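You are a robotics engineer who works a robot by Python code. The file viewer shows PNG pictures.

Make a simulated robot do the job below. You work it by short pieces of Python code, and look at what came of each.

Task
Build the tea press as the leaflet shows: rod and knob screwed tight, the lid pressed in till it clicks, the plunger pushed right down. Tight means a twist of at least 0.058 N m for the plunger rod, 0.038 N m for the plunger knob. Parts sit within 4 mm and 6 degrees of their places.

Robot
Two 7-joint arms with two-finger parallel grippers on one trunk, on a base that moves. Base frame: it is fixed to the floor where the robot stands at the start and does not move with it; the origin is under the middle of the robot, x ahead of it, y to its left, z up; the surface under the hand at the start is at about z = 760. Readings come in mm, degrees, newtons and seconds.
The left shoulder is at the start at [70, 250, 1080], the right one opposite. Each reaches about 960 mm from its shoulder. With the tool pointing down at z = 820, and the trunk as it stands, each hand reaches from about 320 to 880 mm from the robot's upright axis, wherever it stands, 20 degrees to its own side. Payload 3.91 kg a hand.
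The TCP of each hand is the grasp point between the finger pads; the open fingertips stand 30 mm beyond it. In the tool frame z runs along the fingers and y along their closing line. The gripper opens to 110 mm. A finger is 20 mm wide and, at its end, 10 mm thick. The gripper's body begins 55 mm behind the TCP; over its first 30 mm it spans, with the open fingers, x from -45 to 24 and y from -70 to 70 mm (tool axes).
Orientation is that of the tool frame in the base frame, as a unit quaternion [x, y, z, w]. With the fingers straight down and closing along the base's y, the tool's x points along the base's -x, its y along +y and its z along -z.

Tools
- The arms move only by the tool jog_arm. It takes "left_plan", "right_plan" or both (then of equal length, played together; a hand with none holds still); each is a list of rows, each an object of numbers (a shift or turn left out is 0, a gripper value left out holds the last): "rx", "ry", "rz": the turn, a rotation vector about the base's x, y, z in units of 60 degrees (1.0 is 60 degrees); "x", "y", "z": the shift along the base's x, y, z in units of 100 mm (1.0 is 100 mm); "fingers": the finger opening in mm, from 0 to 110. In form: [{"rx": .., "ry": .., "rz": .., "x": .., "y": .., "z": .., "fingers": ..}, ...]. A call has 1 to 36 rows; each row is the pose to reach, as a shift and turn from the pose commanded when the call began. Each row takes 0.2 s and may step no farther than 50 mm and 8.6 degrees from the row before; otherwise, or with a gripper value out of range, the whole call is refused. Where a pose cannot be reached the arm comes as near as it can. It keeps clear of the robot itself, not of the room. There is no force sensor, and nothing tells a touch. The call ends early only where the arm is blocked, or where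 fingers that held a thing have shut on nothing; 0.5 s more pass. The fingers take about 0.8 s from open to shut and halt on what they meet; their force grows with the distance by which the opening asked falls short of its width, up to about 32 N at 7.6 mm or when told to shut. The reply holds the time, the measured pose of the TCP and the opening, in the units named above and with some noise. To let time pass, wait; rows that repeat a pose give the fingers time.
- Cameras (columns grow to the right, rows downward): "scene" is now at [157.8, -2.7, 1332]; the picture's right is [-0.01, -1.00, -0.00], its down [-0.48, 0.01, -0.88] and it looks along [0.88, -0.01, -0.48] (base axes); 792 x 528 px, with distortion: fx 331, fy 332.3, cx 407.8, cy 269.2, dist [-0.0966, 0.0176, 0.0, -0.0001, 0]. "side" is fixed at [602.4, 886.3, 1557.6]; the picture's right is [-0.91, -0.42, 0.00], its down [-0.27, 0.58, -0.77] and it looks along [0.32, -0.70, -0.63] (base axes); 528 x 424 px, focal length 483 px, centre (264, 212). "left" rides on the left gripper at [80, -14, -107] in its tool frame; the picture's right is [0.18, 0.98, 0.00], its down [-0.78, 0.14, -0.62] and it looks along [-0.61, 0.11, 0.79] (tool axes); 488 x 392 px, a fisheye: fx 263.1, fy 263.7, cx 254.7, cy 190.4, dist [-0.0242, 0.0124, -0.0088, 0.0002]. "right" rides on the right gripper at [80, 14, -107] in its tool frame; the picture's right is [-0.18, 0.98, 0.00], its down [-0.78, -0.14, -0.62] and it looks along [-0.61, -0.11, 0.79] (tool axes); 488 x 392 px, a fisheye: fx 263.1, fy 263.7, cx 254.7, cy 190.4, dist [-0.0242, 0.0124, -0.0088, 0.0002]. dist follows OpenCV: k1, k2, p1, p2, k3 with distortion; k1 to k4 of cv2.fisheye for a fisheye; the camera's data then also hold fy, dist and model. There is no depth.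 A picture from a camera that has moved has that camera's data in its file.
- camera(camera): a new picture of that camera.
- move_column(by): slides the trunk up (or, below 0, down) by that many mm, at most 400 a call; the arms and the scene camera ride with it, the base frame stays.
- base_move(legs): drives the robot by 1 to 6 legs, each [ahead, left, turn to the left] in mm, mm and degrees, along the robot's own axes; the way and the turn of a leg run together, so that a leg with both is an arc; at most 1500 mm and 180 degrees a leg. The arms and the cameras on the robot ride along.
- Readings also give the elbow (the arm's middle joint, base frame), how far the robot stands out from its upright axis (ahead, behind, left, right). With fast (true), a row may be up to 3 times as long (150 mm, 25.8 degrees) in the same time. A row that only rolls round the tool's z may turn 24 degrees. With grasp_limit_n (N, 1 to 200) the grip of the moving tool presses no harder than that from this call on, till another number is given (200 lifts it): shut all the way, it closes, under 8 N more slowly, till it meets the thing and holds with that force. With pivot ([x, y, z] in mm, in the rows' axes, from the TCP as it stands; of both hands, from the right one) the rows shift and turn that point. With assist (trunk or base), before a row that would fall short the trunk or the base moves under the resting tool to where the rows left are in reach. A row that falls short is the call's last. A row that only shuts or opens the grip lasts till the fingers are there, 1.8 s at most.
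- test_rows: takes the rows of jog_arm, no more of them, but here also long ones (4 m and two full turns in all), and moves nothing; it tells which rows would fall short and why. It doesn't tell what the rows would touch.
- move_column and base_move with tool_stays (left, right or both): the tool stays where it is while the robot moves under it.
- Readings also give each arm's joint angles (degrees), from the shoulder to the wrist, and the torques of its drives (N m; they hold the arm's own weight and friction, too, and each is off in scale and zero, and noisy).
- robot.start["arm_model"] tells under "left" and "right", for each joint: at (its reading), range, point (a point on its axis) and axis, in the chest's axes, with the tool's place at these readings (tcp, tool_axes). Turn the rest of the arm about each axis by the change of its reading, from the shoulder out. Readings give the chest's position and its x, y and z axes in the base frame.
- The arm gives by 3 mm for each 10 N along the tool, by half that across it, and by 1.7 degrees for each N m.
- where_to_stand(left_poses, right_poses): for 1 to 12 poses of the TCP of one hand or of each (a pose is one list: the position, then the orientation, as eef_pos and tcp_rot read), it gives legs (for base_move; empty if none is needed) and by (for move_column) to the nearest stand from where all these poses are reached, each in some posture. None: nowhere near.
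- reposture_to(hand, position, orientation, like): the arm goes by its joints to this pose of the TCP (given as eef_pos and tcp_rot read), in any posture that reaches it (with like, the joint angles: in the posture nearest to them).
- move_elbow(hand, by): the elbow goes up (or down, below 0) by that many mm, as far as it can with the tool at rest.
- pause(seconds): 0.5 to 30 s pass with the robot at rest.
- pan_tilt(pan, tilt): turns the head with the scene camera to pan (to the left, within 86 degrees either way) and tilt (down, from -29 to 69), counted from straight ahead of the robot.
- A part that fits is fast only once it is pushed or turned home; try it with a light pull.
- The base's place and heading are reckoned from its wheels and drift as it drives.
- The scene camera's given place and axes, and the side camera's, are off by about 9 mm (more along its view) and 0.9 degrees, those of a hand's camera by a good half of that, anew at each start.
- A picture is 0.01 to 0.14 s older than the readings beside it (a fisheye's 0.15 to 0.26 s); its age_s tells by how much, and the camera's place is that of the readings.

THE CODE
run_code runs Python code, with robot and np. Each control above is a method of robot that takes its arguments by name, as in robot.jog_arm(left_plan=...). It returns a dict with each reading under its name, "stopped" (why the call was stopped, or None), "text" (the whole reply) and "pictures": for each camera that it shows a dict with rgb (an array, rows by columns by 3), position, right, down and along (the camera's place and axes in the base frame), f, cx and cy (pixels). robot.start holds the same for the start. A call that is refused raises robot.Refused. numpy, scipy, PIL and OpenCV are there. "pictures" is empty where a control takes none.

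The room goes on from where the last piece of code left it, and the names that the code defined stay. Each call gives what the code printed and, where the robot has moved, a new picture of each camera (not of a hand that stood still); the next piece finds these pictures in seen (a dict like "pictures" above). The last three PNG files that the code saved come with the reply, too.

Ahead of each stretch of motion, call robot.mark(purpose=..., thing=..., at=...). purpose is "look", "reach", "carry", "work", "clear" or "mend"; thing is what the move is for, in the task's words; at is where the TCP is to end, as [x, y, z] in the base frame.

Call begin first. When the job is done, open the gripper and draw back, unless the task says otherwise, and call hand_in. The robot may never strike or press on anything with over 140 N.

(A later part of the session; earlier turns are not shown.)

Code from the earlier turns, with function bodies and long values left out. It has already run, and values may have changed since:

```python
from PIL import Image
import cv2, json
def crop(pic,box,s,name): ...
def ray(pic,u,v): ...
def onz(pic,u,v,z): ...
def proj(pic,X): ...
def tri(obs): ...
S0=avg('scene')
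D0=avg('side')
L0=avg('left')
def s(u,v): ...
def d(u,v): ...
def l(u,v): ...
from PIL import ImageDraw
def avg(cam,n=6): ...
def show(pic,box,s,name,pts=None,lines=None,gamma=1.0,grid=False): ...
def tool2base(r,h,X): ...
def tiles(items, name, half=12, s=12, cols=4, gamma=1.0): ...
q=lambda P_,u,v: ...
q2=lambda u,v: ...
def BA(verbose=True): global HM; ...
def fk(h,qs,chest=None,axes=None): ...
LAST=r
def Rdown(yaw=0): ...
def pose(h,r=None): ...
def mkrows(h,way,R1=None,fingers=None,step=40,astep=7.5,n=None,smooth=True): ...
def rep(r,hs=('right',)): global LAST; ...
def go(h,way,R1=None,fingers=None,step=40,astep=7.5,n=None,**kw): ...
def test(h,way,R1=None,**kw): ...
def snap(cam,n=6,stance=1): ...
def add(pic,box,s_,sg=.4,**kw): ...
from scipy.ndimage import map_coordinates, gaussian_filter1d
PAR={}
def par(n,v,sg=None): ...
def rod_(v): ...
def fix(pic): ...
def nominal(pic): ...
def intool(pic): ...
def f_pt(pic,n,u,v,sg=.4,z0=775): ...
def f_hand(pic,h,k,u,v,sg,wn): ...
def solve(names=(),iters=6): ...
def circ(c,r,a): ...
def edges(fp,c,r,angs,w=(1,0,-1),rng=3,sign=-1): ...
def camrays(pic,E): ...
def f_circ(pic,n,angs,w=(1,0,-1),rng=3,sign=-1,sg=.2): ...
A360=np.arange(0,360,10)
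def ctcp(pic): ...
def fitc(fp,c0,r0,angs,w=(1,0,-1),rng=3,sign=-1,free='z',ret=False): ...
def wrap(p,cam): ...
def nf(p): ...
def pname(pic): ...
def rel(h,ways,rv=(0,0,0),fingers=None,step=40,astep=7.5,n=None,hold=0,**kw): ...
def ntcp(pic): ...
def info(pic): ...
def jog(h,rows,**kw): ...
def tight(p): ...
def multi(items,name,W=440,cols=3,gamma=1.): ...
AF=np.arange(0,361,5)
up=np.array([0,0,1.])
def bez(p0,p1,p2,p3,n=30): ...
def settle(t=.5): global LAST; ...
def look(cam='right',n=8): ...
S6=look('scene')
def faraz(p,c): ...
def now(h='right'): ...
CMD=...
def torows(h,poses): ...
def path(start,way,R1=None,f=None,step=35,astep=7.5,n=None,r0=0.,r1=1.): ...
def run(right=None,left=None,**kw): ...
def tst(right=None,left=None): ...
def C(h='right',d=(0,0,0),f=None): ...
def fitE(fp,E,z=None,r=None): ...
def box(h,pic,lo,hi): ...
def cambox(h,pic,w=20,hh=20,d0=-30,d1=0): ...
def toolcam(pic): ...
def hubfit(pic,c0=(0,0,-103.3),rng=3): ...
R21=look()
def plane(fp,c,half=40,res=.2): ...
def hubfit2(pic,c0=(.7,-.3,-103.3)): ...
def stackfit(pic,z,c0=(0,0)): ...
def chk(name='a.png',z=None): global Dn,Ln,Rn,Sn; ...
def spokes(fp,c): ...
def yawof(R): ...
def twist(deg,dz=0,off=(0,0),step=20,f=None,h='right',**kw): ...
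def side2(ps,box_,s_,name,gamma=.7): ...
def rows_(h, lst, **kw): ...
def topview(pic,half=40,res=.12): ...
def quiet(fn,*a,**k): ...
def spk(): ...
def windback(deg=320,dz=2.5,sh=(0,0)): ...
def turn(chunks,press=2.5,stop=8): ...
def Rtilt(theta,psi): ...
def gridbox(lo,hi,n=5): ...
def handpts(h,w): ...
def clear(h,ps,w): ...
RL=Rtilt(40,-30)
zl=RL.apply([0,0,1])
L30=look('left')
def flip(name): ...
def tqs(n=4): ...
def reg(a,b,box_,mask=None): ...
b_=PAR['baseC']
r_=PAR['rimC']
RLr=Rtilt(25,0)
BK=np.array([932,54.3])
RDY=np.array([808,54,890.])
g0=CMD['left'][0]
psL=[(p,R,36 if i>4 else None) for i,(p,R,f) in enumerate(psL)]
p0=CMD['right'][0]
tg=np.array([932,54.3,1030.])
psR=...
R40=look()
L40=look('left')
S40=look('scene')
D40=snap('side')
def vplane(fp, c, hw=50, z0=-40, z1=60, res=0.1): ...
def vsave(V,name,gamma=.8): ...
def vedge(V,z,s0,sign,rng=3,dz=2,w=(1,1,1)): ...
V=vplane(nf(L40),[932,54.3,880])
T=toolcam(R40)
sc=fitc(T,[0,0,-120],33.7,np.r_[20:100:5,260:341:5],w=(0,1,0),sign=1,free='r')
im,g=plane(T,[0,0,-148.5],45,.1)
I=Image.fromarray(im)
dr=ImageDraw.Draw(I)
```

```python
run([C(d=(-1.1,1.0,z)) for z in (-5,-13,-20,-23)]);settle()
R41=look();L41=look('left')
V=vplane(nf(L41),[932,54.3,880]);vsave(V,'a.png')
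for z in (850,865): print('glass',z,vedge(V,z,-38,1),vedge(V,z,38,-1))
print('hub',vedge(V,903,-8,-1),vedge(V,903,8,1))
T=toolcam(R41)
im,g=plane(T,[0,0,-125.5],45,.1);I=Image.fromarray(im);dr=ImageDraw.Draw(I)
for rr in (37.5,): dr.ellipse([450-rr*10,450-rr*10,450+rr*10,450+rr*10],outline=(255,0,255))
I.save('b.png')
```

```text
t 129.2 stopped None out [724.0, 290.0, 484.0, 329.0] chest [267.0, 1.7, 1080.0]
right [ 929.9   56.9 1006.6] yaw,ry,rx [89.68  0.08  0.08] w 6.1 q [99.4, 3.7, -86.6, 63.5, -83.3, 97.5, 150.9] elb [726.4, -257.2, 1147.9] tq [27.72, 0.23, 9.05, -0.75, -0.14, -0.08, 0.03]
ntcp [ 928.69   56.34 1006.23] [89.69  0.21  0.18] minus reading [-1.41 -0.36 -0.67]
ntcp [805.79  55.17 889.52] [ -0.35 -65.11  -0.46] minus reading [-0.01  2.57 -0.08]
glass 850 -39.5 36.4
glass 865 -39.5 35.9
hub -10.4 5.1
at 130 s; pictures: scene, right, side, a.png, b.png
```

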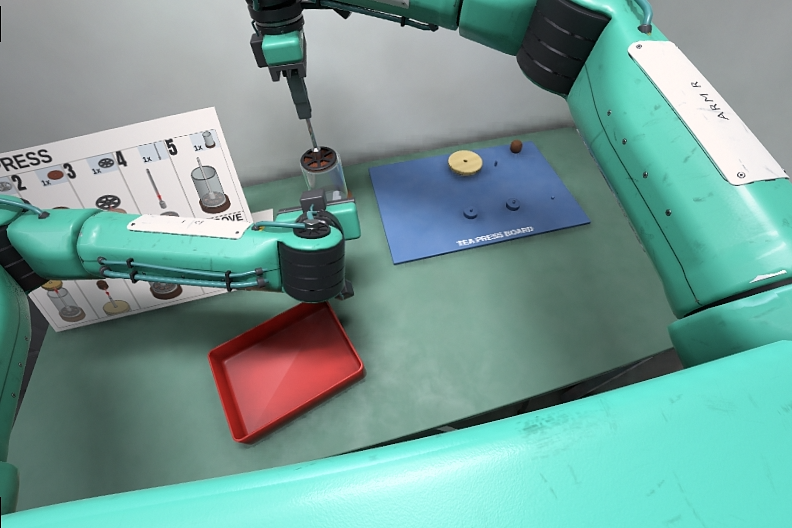

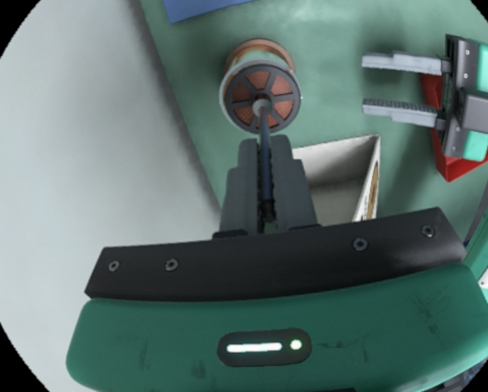

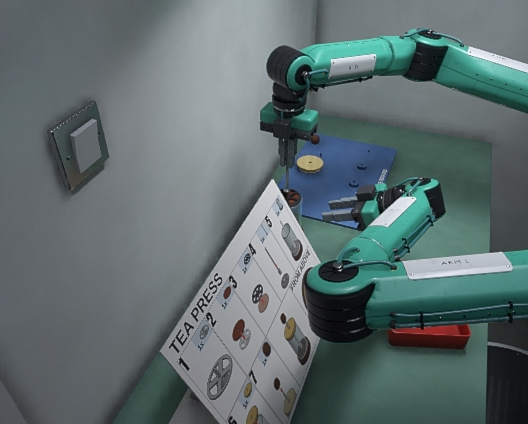

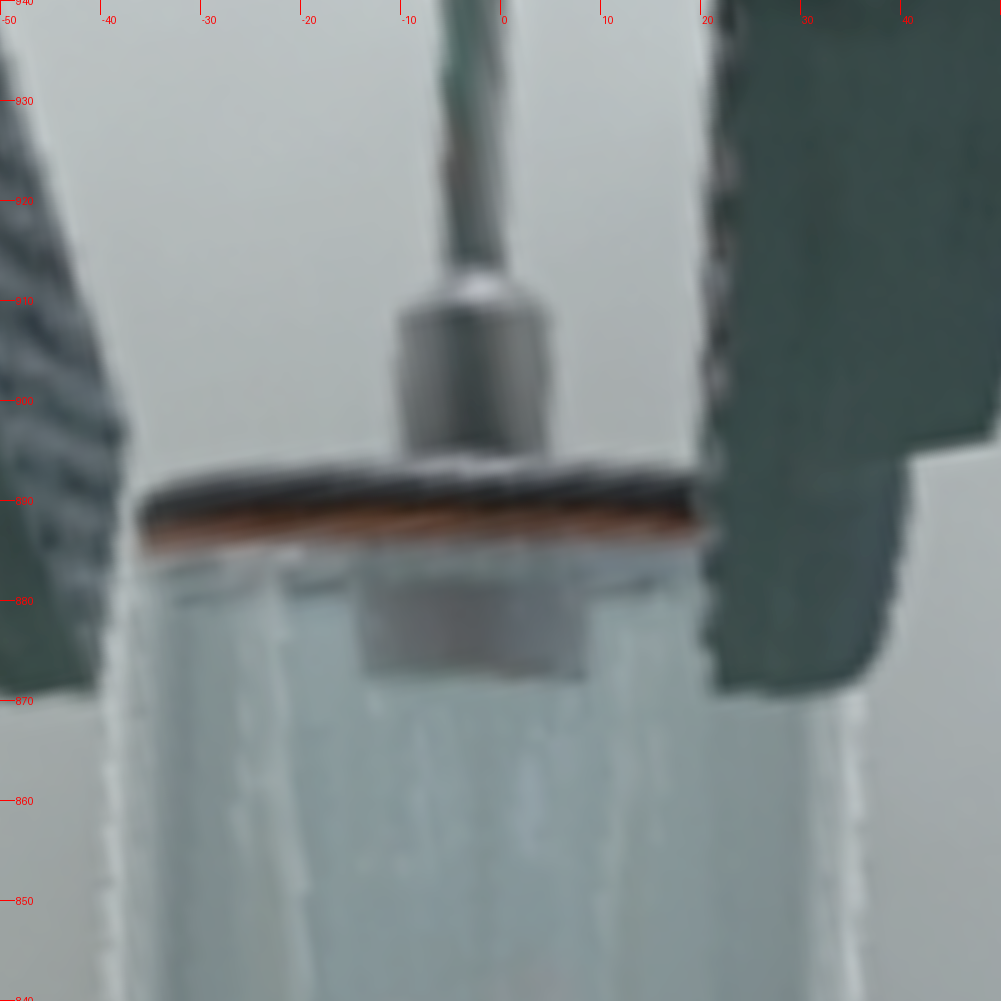

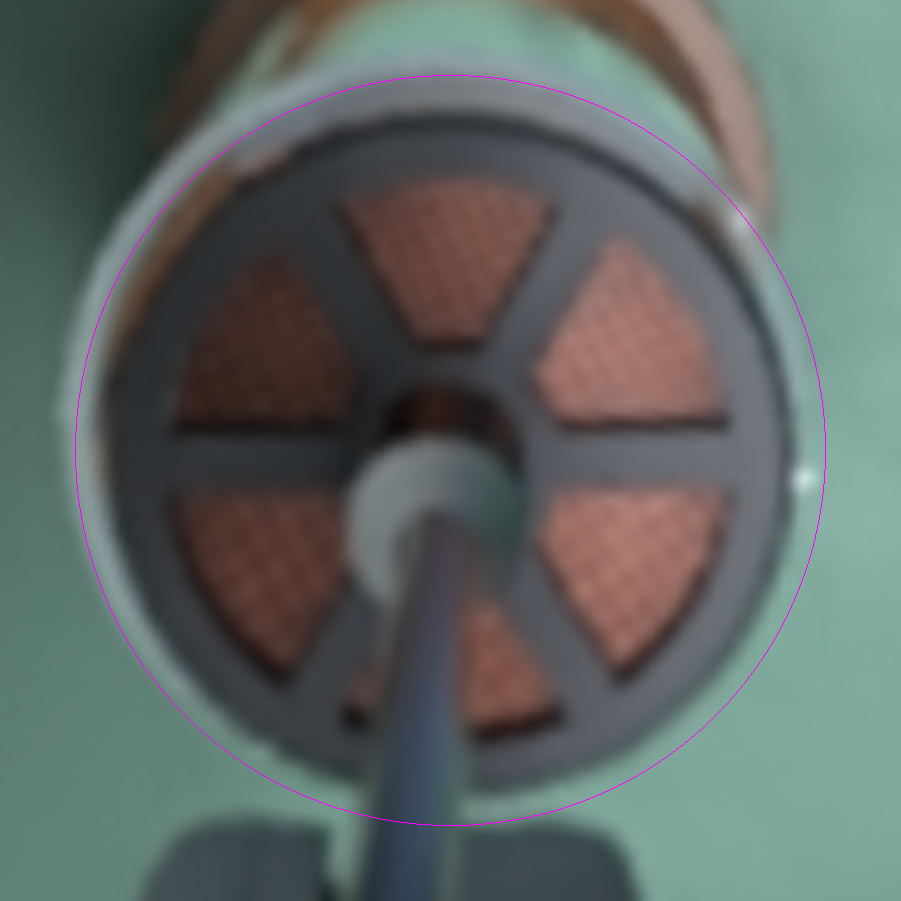

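```python
def rimfit(pic,z): return fitc(toolcam(pic),[-1,0,z],37.5,np.r_[195:300:5,70:110:5],w=(1,0,1),sign=-1,free='r',rng=2)
print(rimfit(R41,-125.5))
run([C(d=(1.1,-.7,-.5)),C(d=(1.1,-.7,-1))]);settle()
R42=look();L42=look('left')
V=vplane(nf(L42),[932,54.3,880])
print('glass',vedge(V,855,-38,1),vedge(V,855,38,-1),'hub',vedge(V,902,-8,-1),vedge(V,902,8,1),rimfit(R42,-124.5))
im,g=plane(toolcam(R42),[0,0,-124.5],45,.1);I=Image.fromarray(im);dr=ImageDraw.Draw(I)
for rr in (37.5,): dr.ellipse([450-rr*10,450-rr*10,450+rr*10,450+rr*10],outline=(255,0,255))
I.save('b.png')
```

```text
[  -2.85   -0.91 -125.5    37.87    0.13]
t 130.4 stopped None out [724.0, 290.0, 484.0, 332.0] chest [267.0, 1.7, 1080.0]
right [ 929.6   53.3 1004.7] yaw,ry,rx [89.68  0.08  0.08] w 6.1 q [99.4, 4.1, -86.6, 63.9, -83.4, 97.5, 150.9] elb [728.7, -256.2, 1145.4] tq [27.08, 0.08, 8.97, -0.63, 0.01, -0.02, 0.08]
ntcp [ 927.71   54.53 1005.61] [89.7   0.13  0.22] minus reading [-1.99  1.33  0.91]
ntcp [805.79  55.17 889.42] [ -0.35 -65.11  -0.46] minus reading [-0.01  2.57 -0.18]
glass -39.5 36.0 hub -8.3 6.9 [  -0.85   -1.01 -124.5    38.03    0.11]
at 131 s; pictures: scene, side, b.png
```

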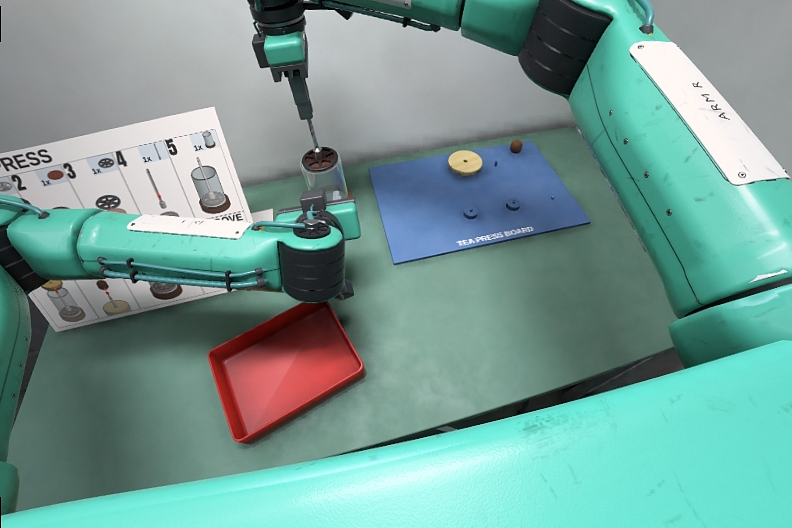

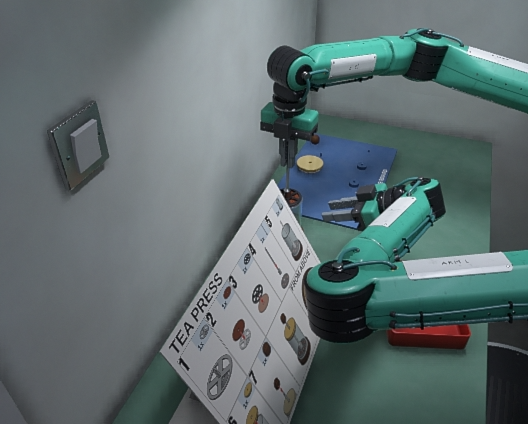

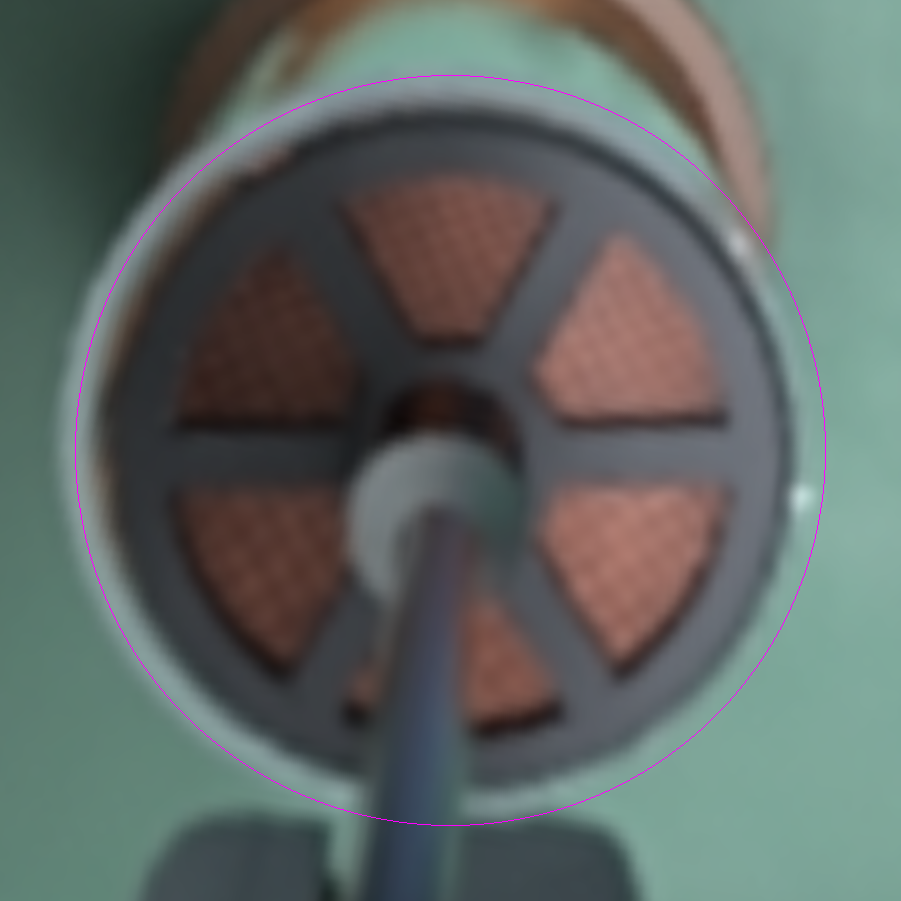

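```python
run([C(d=(.7,.4,z)) for z in (0,-2,-4,-7,-10)]);settle()
R43=look();L43=look('left');print(LAST['right_joint torques'])
V=vplane(nf(L43),[932,54.3,880]);vsave(V,'a.png')
print('glass',vedge(V,855,-38,1),vedge(V,855,38,-1),'hub',vedge(V,893,-8,-1),vedge(V,893,8,1),rimfit(R43,-114.5))
```

```text
t 132.2 stopped None out [725.0, 290.0, 484.0, 333.0] chest [267.1, 1.8, 1080.0]
right [931.8  55.1 994.7] yaw,ry,rx [89.68  0.08  0.24] w 6.1 q [98.6, 4.3, -87.0, 64.1, -83.8, 96.7, 150.9] elb [729.0, -258.8, 1139.9] tq [27.6, 0.23, 9.06, -1.56, -0.15, 0.22, 0.15]
ntcp [929.68  53.8  995.28] [89.71  0.2   0.21] minus reading [-2.22 -1.    0.48]
ntcp [805.79  55.28 889.42] [ -0.34 -65.11  -0.45] minus reading [-0.01  2.58 -0.18]
[27.66, 0.02, 8.94, -1.51, -0.12, 0.2, 0.05]
glass -39.4 36.3 hub -8.0 7.0 [  -0.93   -0.23 -114.5    37.34    0.09]
at 133 s; pictures: scene, right, side, a.png
```

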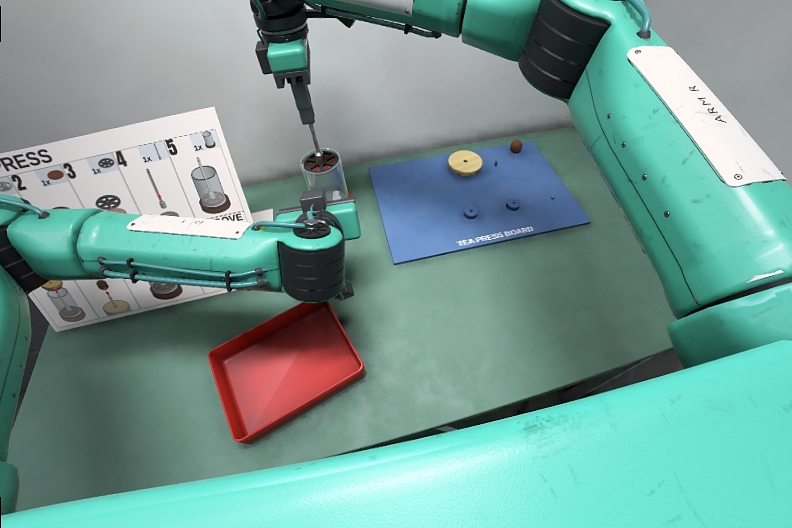

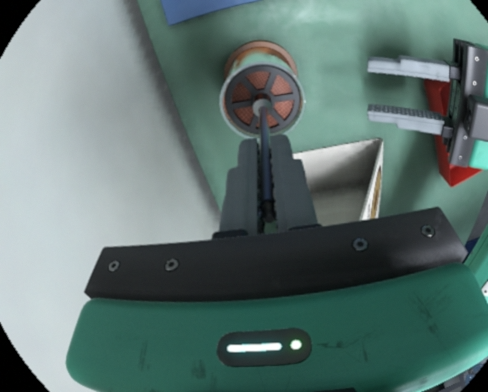

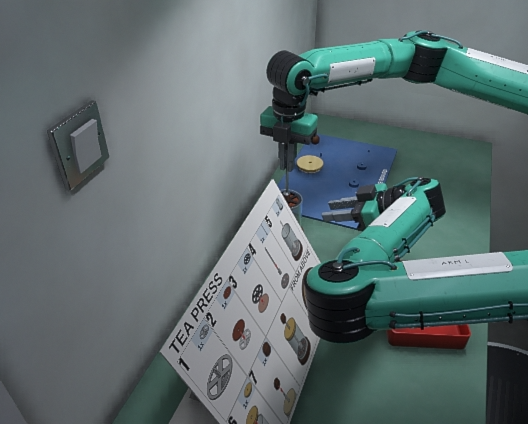

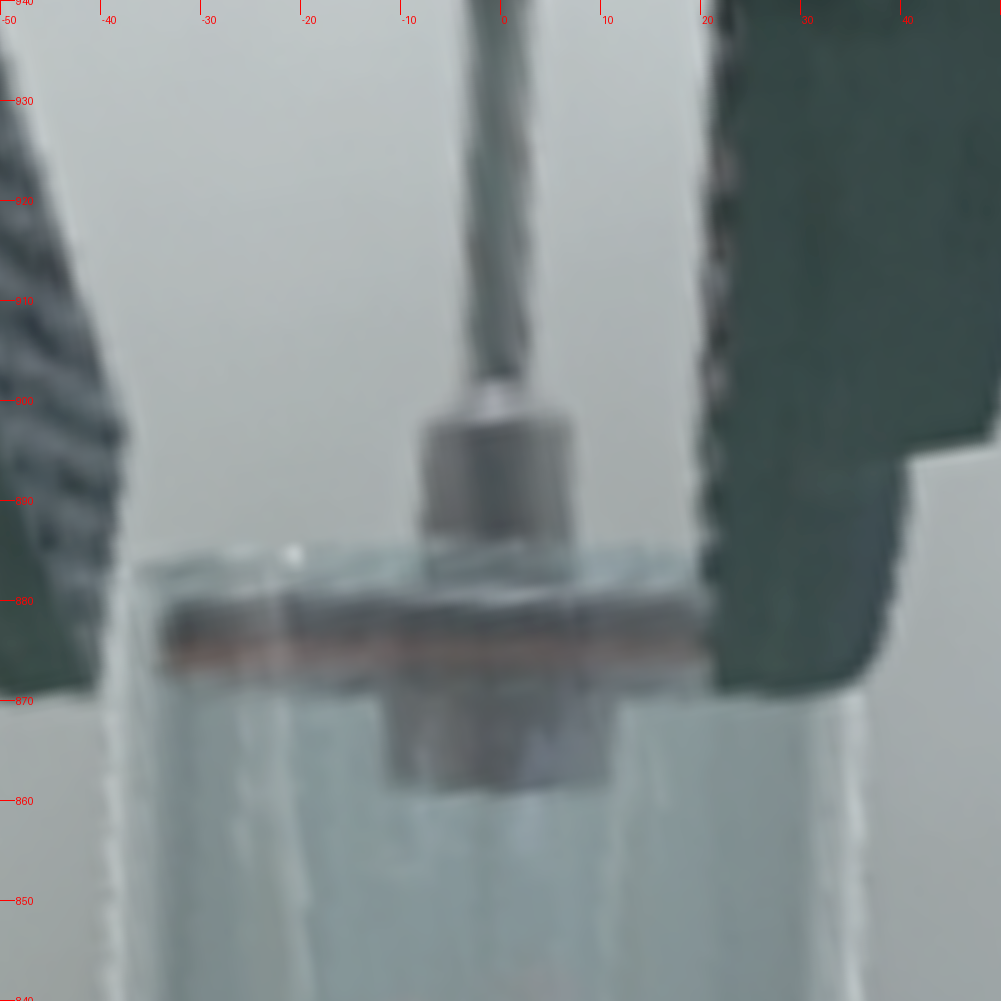

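```python
run(path(C(),[C(d=(0,.6,-5))[0],C(d=(0,.6,-80))[0]],step=12))
base=LAST['right_joint torques'][0]
for k in range(7):
    quiet(run,[C(d=(0,0,-1.5)),C(d=(0,0,-3))]);tq=LAST['right_joint torques'];print(CMD['right'][0],LAST['right_eef_pos'],tq)
    if tq[0]<base-1.6: break
settle();R44=look();L44=look('left');print(LAST['right_joint torques'])
V=vplane(nf(L44),[932,54.3,880],55,-130,60,.18);vsave(V,'a.png')
print('glass',vedge(V,855,-38,1),vedge(V,855,38,-1))
```

```text
t 134.6 stopped None out [726.0, 290.0, 484.0, 334.0] chest [267.2, 1.7, 1080.0]
right [930.6  54.6 914.6] yaw,ry,rx [89.68  0.16  0.  ] w 6.1 q [92.9, 4.9, -90.2, 66.2, -87.4, 91.0, 151.8] elb [735.0, -260.2, 1099.7] tq [28.25, -0.77, 9.16, -0.51, -0.12, -0.01, 0.15]
[932.7  55.6 913. ] [930.4, 55.1, 911.1] [27.58, -0.8, 9.48, -0.43, 0.0, 0.06, 0.05]
[932.7  55.6 910. ] [930.7, 53.6, 909.0] [27.07, -1.05, 8.8, -0.08, -0.11, -0.15, 0.12]
[932.7  55.6 907. ] [931.2, 53.9, 906.9] [27.7, -0.5, 9.34, -0.38, -0.05, -0.02, 0.1]
[932.7  55.6 904. ] [931.6, 53.6, 906.8] [24.01, -1.89, 6.76, -0.82, -0.36, -0.15, 0.08]
ntcp [929.13  54.54 907.34] [89.75  0.14  0.17] minus reading [-2.57  0.84  0.54]
ntcp [805.48  55.05 889.47] [ -0.36 -65.13  -0.46] minus reading [-0.02  2.55 -0.13]
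[23.98, -1.71, 6.35, -0.64, -0.23, -0.1, 0.03]
glass -39.16 36.44
at 138 s; pictures: scene, right, side, a.png
```

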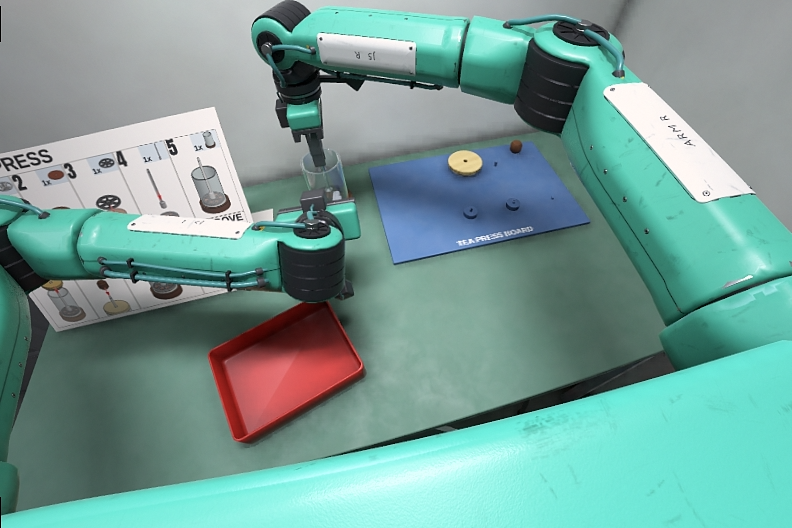

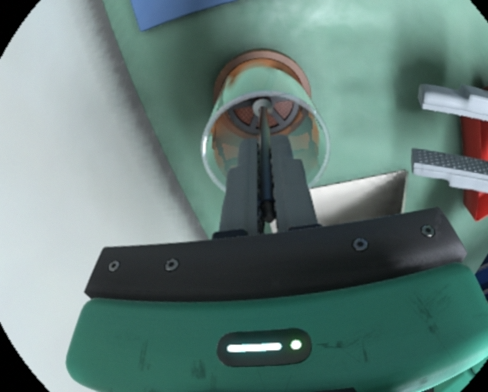

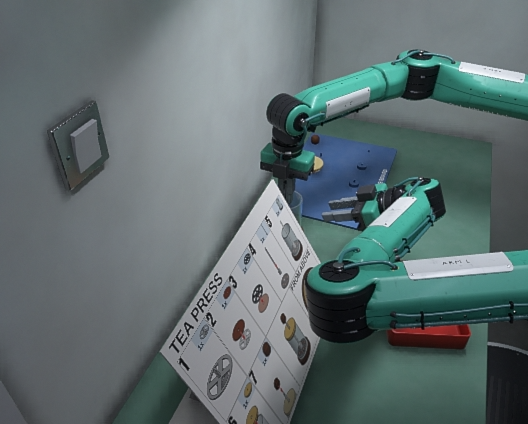

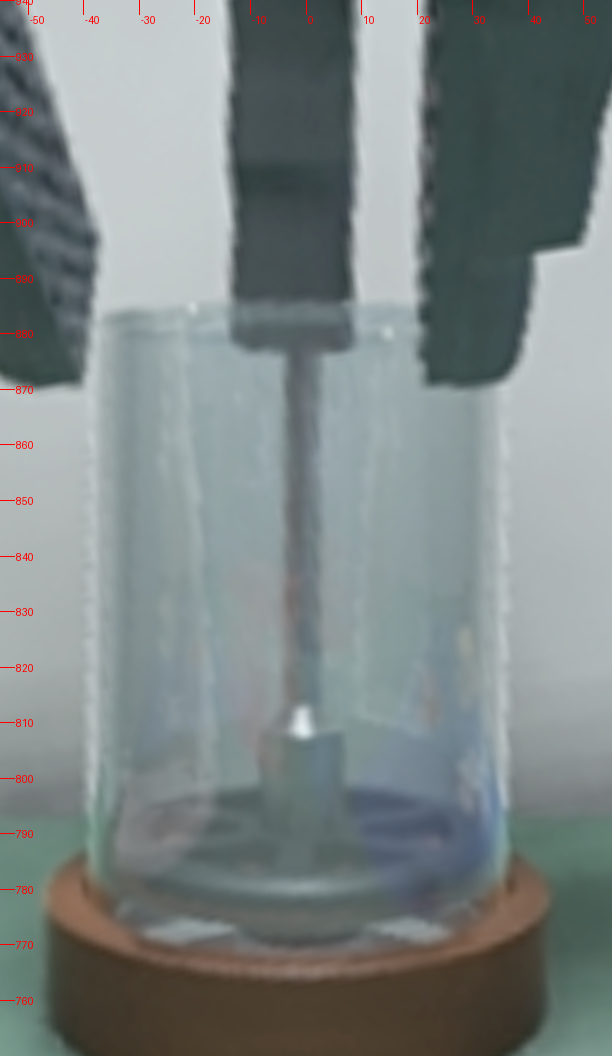

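```python
robot.mark(purpose='clear',thing='plunger rod',at=[933,55,980])
quiet(run,[C(d=(0,0,3)),C(d=(0,0,3)),C(d=(0,0,3),f=18)])
ATBK=CMD['right'][0].copy();p0=ATBK;tg=np.array([985.8,-253.3,835.])
robot.mark(purpose='reach',thing='lid',at=[985,-253,807])
ps=path(C(),[p0+62*up]+bez(p0+62*up,p0+125*up,tg+[0,60,150],tg),step=32)
ps=[(p,R,94 if p[1]<0 else None) for p,R,f in ps];print(np.array([p for p,R,f in ps]))
assert all(p[2]>966 for p,R,f in ps if 20<p[1]<54)
run(ps);settle()
R50=look();L50=look('left');S50=look('scene');D50=snap('side',10)
T=toolcam(R50);AL=np.r_[-85:86:5]
print(fitc(T,[0,0,-51],38.65,AL,w=(1,0,-.6),rng=4,free='r'))
lc=fitc(T,[0,0,-51],38.65,AL,w=(1,0,-.6),rng=4);print(lc)
multi([(T,lc[:3],48,[circ(lc,38.65,AF),circ(lc,4.2,AF)]),(nf(S50),[932,55,890],60,[]),(fix(D50),[932,55,890],60,[])],'a.png',W=520)
vsave(vplane(nf(L40),[984.5,-253.5,775],50,-20,20,.1),'b.png')
V=vplane(nf(L50),[932,54.3,880],55,-130,60,.18);vsave(V,'c.png')
print('glass',vedge(V,855,-38,1),vedge(V,855,38,-1),'rod',vedge(V,915,-5,-1),vedge(V,915,2,1))
```

```text
[[ 932.7    55.6   922.  ]
 [ 932.7    55.6   951.99]
 [ 933.54   51.63  981.1 ]
 [ 938.89   25.98  994.28]
 [ 944.88   -3.29  996.08]
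 [ 950.73  -32.5   992.77]
 [ 956.35  -61.23  986.32]
 [ 961.7   -89.32  977.3 ]
 [ 966.74 -116.62  965.98]
 [ 971.41 -142.96  952.45]
 [ 975.63 -168.05  936.59]
 [ 979.3  -191.53  918.31]
 [ 982.29 -212.96  897.59]
 [ 984.46 -231.73  874.34]
 [ 985.63 -247.11  848.66]
 [ 985.8  -253.3   835.  ]]
t 142.9 stopped None out [783.0, 290.0, 482.0, 535.0] chest [267.6, -0.2, 1079.0]
right [ 983.9 -253.5  833.2] yaw,ry,rx [89.76  0.24  0.08] w 94.2 q [86.0, 34.7, -91.3, 71.3, -91.9, 85.5, 127.1] elb [671.8, -459.0, 1057.8] tq [26.36, -1.34, 9.18, -0.34, -0.04, 0.03, 0.08]
ntcp [ 981.22 -254.11  833.8 ] [89.89  0.15  0.08] minus reading [-2.78 -0.61  0.6 ]
ntcp [804.42  53.25 889.02] [ -0.25 -65.02  -0.35] minus reading [-1.28  1.75 -0.68]
[ -1.06   1.06 -51.    39.08   0.09]
[ -1.92   1.13 -49.24  38.65   0.09]
glass -40.96 39.14 rod -3.34 2.6
at 143 s; pictures: scene, right, side, a.png, b.png, c.png
```

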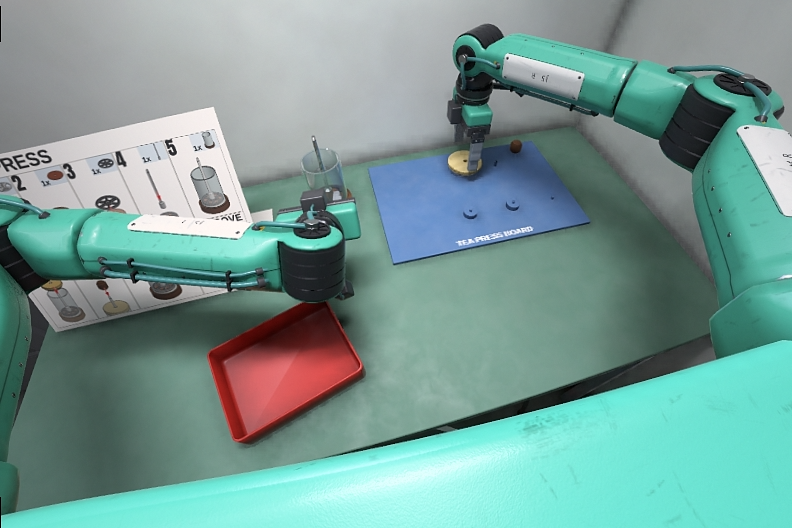

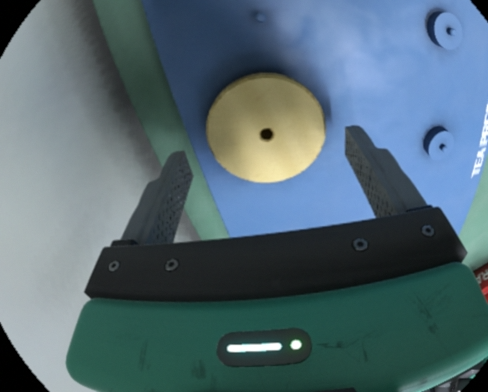

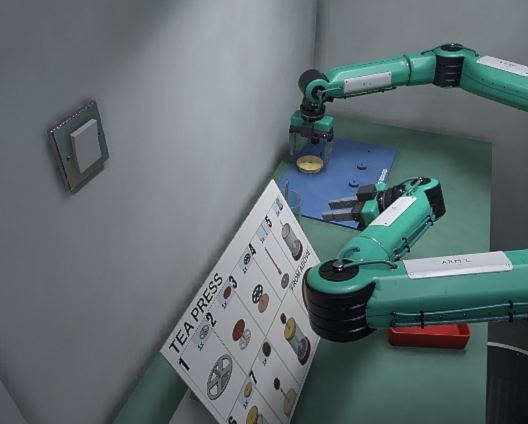

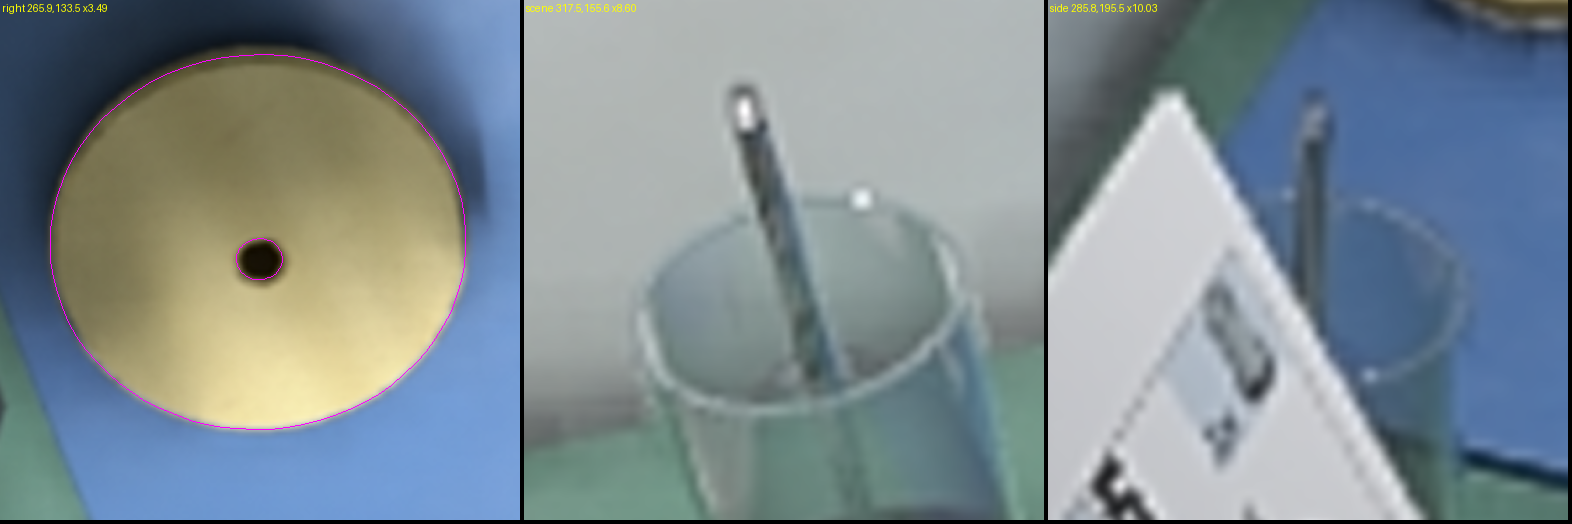

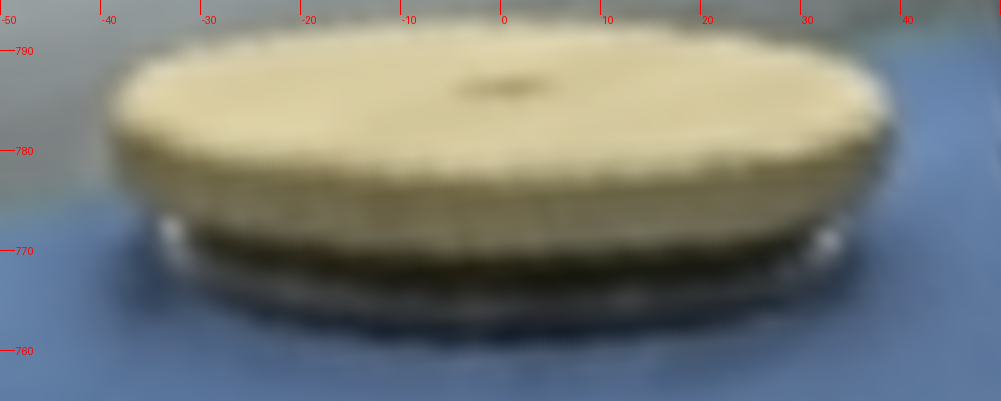

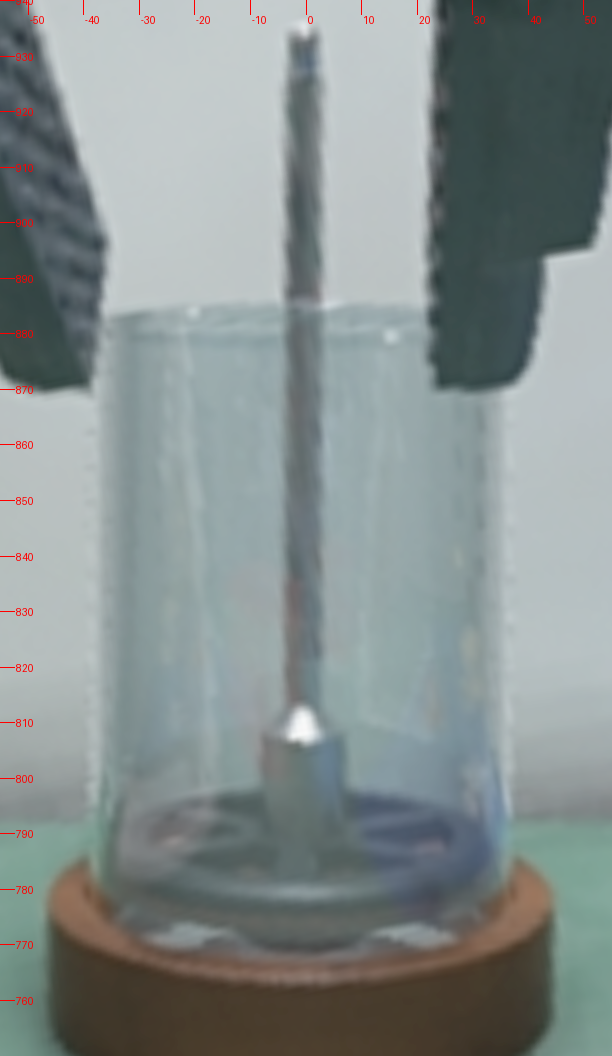

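```python
run(path(C(),[C(d=(-1.1,-1.5,-26))[0]],step=10));settle()
def lidfit(pic,c0,**k): return fitc(toolcam(pic),c0,38.65,np.r_[-72:62:4],w=(1,0,-.6),rng=4,**k)
def holefit(pic,c0): return fitc(toolcam(pic),c0,4.3,A360,w=(1,1,0),rng=3,sign=1,free='r')
R51=look();lc=fitc(toolcam(R51),[0,0,-23.3],38.65,AL,w=(1,0,-.6),rng=4);print(lc,holefit(R51,lc[:3]))
d_=np.array([-lc[1],lc[0],lc[2]+23.3])*.8;print(d_)
assert np.abs(d_).max()<3
run([C(d=d_,f=85),C(d=d_,f=85),C(d=d_,f=0)],grasp_limit_n=200)
R52=look();lc=lidfit(R52,[0,0,-23.3]);print(lc,holefit(R52,lc[:3]))
show(R52,(150,70,380,240),5,'a.png',None,[proj(toolcam(R52),circ(lc,38.65,AF))],gamma=.7)
```

```text
t 144.7 stopped None out [783.0, 290.0, 482.0, 534.0] chest [267.6, -0.2, 1079.0]
right [ 983.6 -256.   809.3] yaw,ry,rx [89.68  0.24  0.08] w 94.2 q [84.1, 34.5, -91.8, 70.5, -92.9, 83.5, 126.7] elb [669.9, -458.6, 1047.2] tq [26.69, -0.96, 8.59, -0.27, -0.12, -0.07, 0.04]
ntcp [ 982.13 -255.45  808.95] [89.81  0.2   0.12] minus reading [-1.57  0.45 -0.25]
[  0.69   1.19 -24.51  38.65   0.09] [  0.73   1.25 -24.51   4.03   0.05]
[-0.95  0.55 -0.97]
t 146.4 stopped None out [777.0, 290.0, 482.0, 534.0] chest [267.6, -0.2, 1079.0]
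right [ 982.9 -254.9  808.4] yaw,ry,rx [89.68  0.32  0.16] w 74.9 q [84.0, 34.5, -91.7, 70.5, -92.7, 83.5, 126.6] elb [672.2, -458.0, 1044.4] tq [25.72, -0.96, 9.14, 0.43, -0.15, 0.05, 0.13]
ntcp [ 981.66 -255.91  808.02] [89.78  0.37  0.2 ] minus reading [-1.24 -1.01 -0.38]
[ -1.6   -0.2  -22.58  38.65   0.06] [ -1.05  -0.18 -22.58   3.96   0.08]
at 146 s; pictures: scene, right, side, a.png
```

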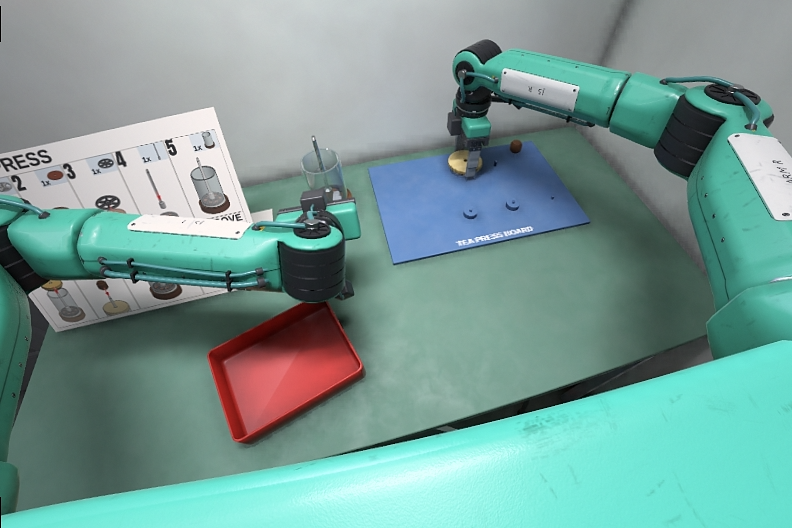

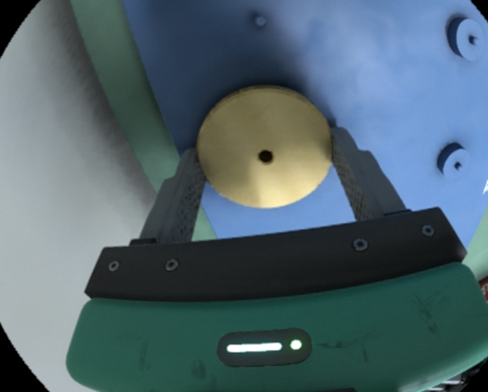

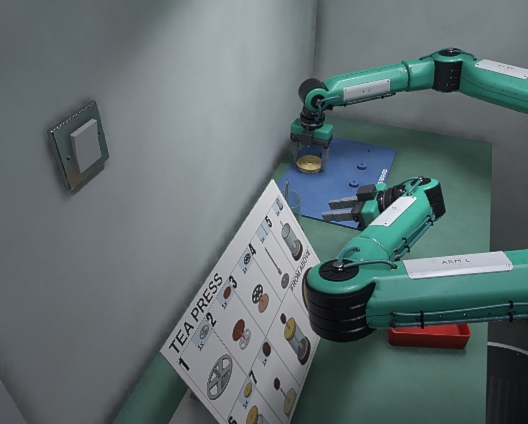

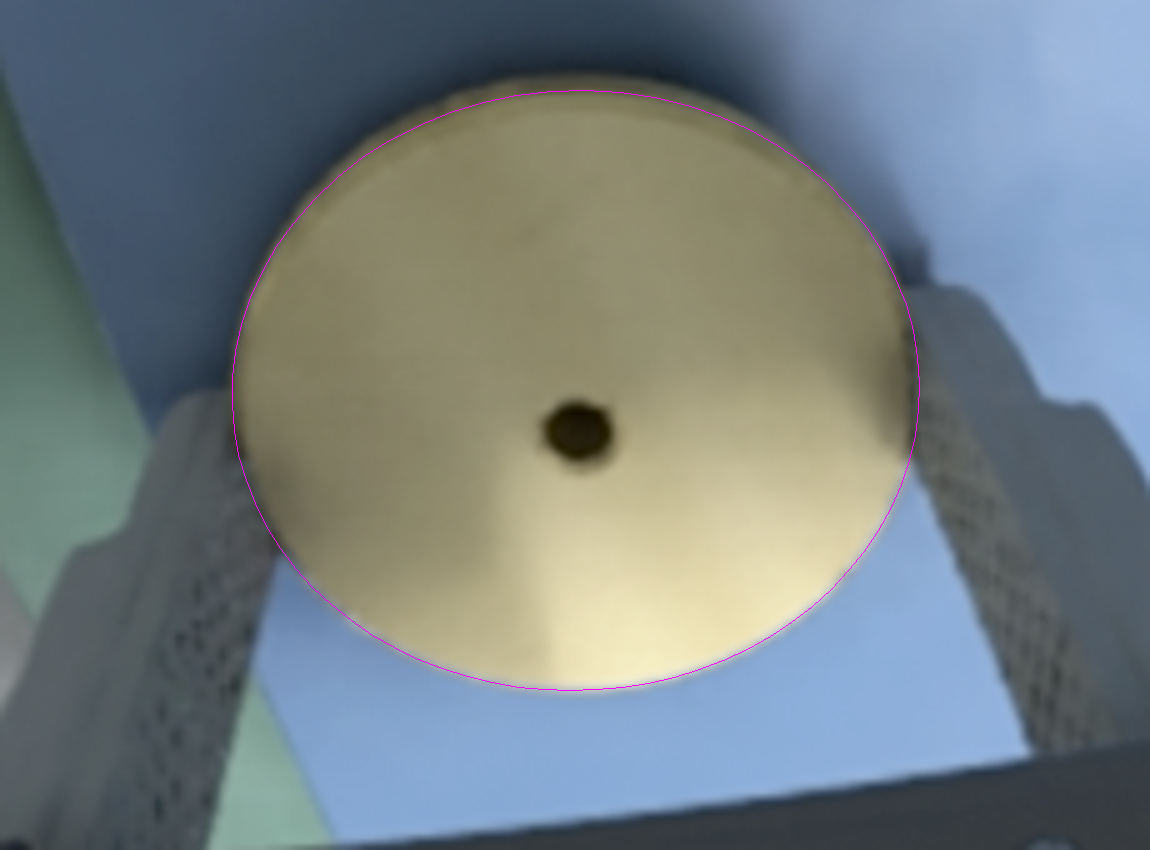

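```python
p0=CMD['right'][0];tg=np.array([932.5,56.0,983.])
robot.mark(purpose='carry',thing='lid',at=[932,56,913])
ps=path(C(),[p0+18*up]+bez(p0+18*up,p0+170*up,tg+[10,-90,60],tg),step=30);print(np.array([p for p,R,f in ps])[-5:])
run(ps);settle()
R53=look();L53=look('left');S53=look('scene');D53=snap('side',12)
lc=lidfit(R53,[0,0,-23.3]);print(lc,holefit(R53,[0,0,-23.3]))
V=vplane(nf(L53),[932,54.3,920],50,-45,50,.1);vsave(V,'a.png')
print('rod',vedge(V,922,-5,-1),vedge(V,922,2,1))
multi([(toolcam(R53),[0,0,-60],70,[]),(nf(S53),[932,55,920],60,[]),(fix(D53),[932,55,920],60,[])],'b.png',W=520)
```

```text
[[ 946.11  -39.1  1004.95]
 [ 941.68  -10.88 1004.24]
 [ 937.56   16.98  999.56]
 [ 933.98   43.62  989.97]
 [ 932.5    56.    983.  ]]
t 150.7 stopped None out [726.0, 290.0, 484.0, 331.0] chest [266.8, 2.5, 1079.0]
right [931.1  55.1 982.5] yaw,ry,rx [89.68  0.32  0.16] w 74.9 q [97.6, 4.2, -87.3, 64.1, -84.4, 96.1, 150.8] elb [729.6, -257.9, 1133.9] tq [26.91, -0.49, 8.74, -0.96, -0.06, 0.03, 0.13]
ntcp [929.12  55.38 982.86] [89.78  0.39  0.09] minus reading [-2.08  0.38  0.46]
ntcp [806.37  53.86 890.66] [ -0.03 -65.08  -0.14] minus reading [0.87 0.86 0.46]
[ -2.51  -0.21 -21.47  38.65   0.1 ] [ -0.1   -0.62 -23.3    4.52   0.18]
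rod -3.3 3.4
at 151 s; pictures: scene, right, side, a.png, b.png
```

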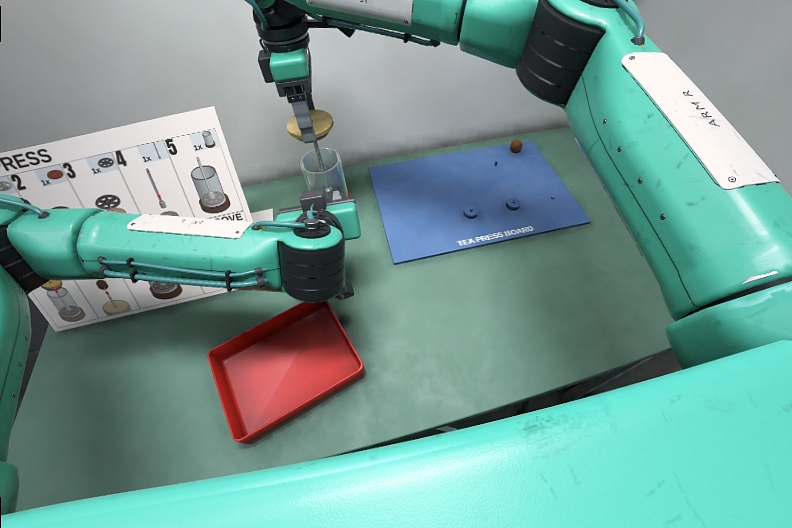

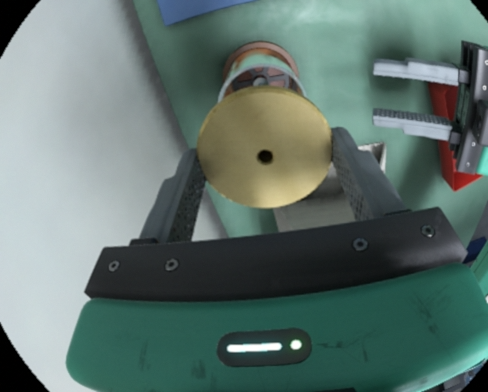

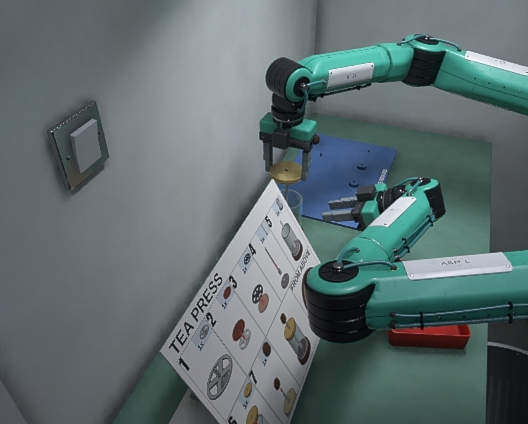

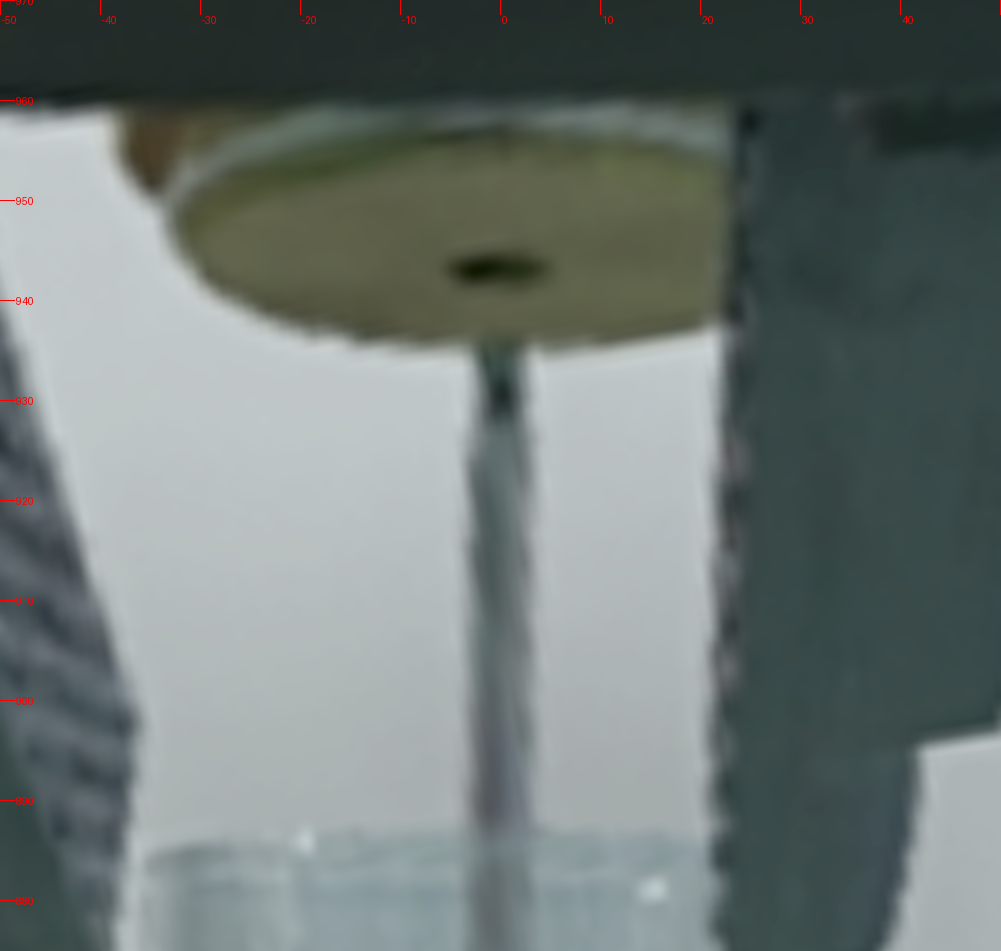

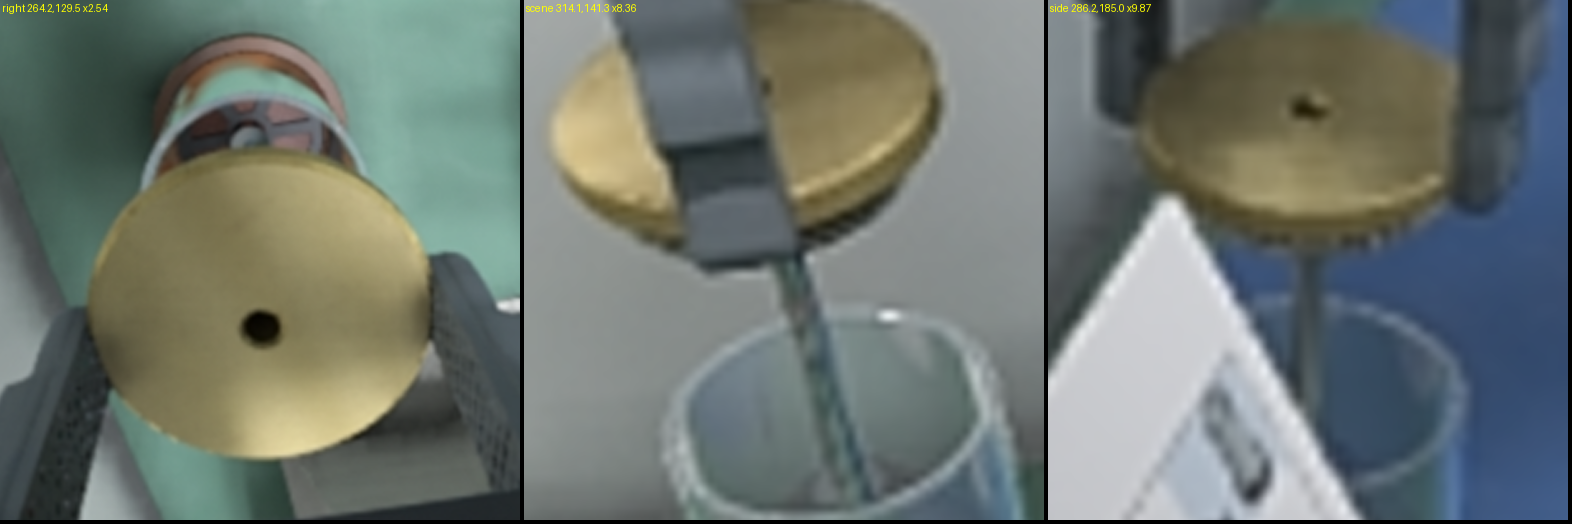

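```python
T=toolcam(R53)
print(fitc(T,[0,0,-100.7],37.5,np.r_[112:150:3,195:232:3],w=(1,0,1),sign=-1,free='r',rng=3))
print(fitc(toolcam(R44),[0,0,-25],37.5,np.r_[60:130:3,220:300:3],w=(1,0,1),sign=-1,free='r',rng=3))
im,g=plane(T,[0,0,-100.7],45,.1);I=Image.fromarray(im[:450]);dr=ImageDraw.Draw(I)
for rr in (37.5,): dr.ellipse([450-rr*10,450-rr*10,450+rr*10,450+rr*10],outline=(255,0,255))
I.save('b.png')
V=vplane(fix(D53),[932,54.3,920],50,-70,60,.14);V0=vplane(fix(D50),[932,54.3,920],50,-70,60,.14)
vsave((np.hstack([V[0],V0[0]]),V[1],V[2]),'a.png')
def cen(V,z,dz=3,hw=8):
    im,gs,gz=V;pr=im[abs(gz-z)<=dz].astype(float).mean((0,2));k=abs(gs)<hw;pr=pr[k];s_=gs[k];w=np.maximum(np.interp(s_,[s_[0],s_[-1]],[pr[:8].mean(),pr[-8:].mean()])-pr,0);return round(float((w*s_).sum()/w.sum()),2)
print('hole',cen(V,960),'rod',cen(V,912),cen(V,895),cen(V,880),'before',cen(V0,920),cen(V0,912))
```

```text
[  -8.04    0.94 -100.7    33.57    0.28]
[ -1.51  -0.11 -25.    36.57   0.07]
hole -1.49 rod 0.77 -2.26 0.2 before 0.9 0.45
at 151 s; pictures: b.png, a.png
```

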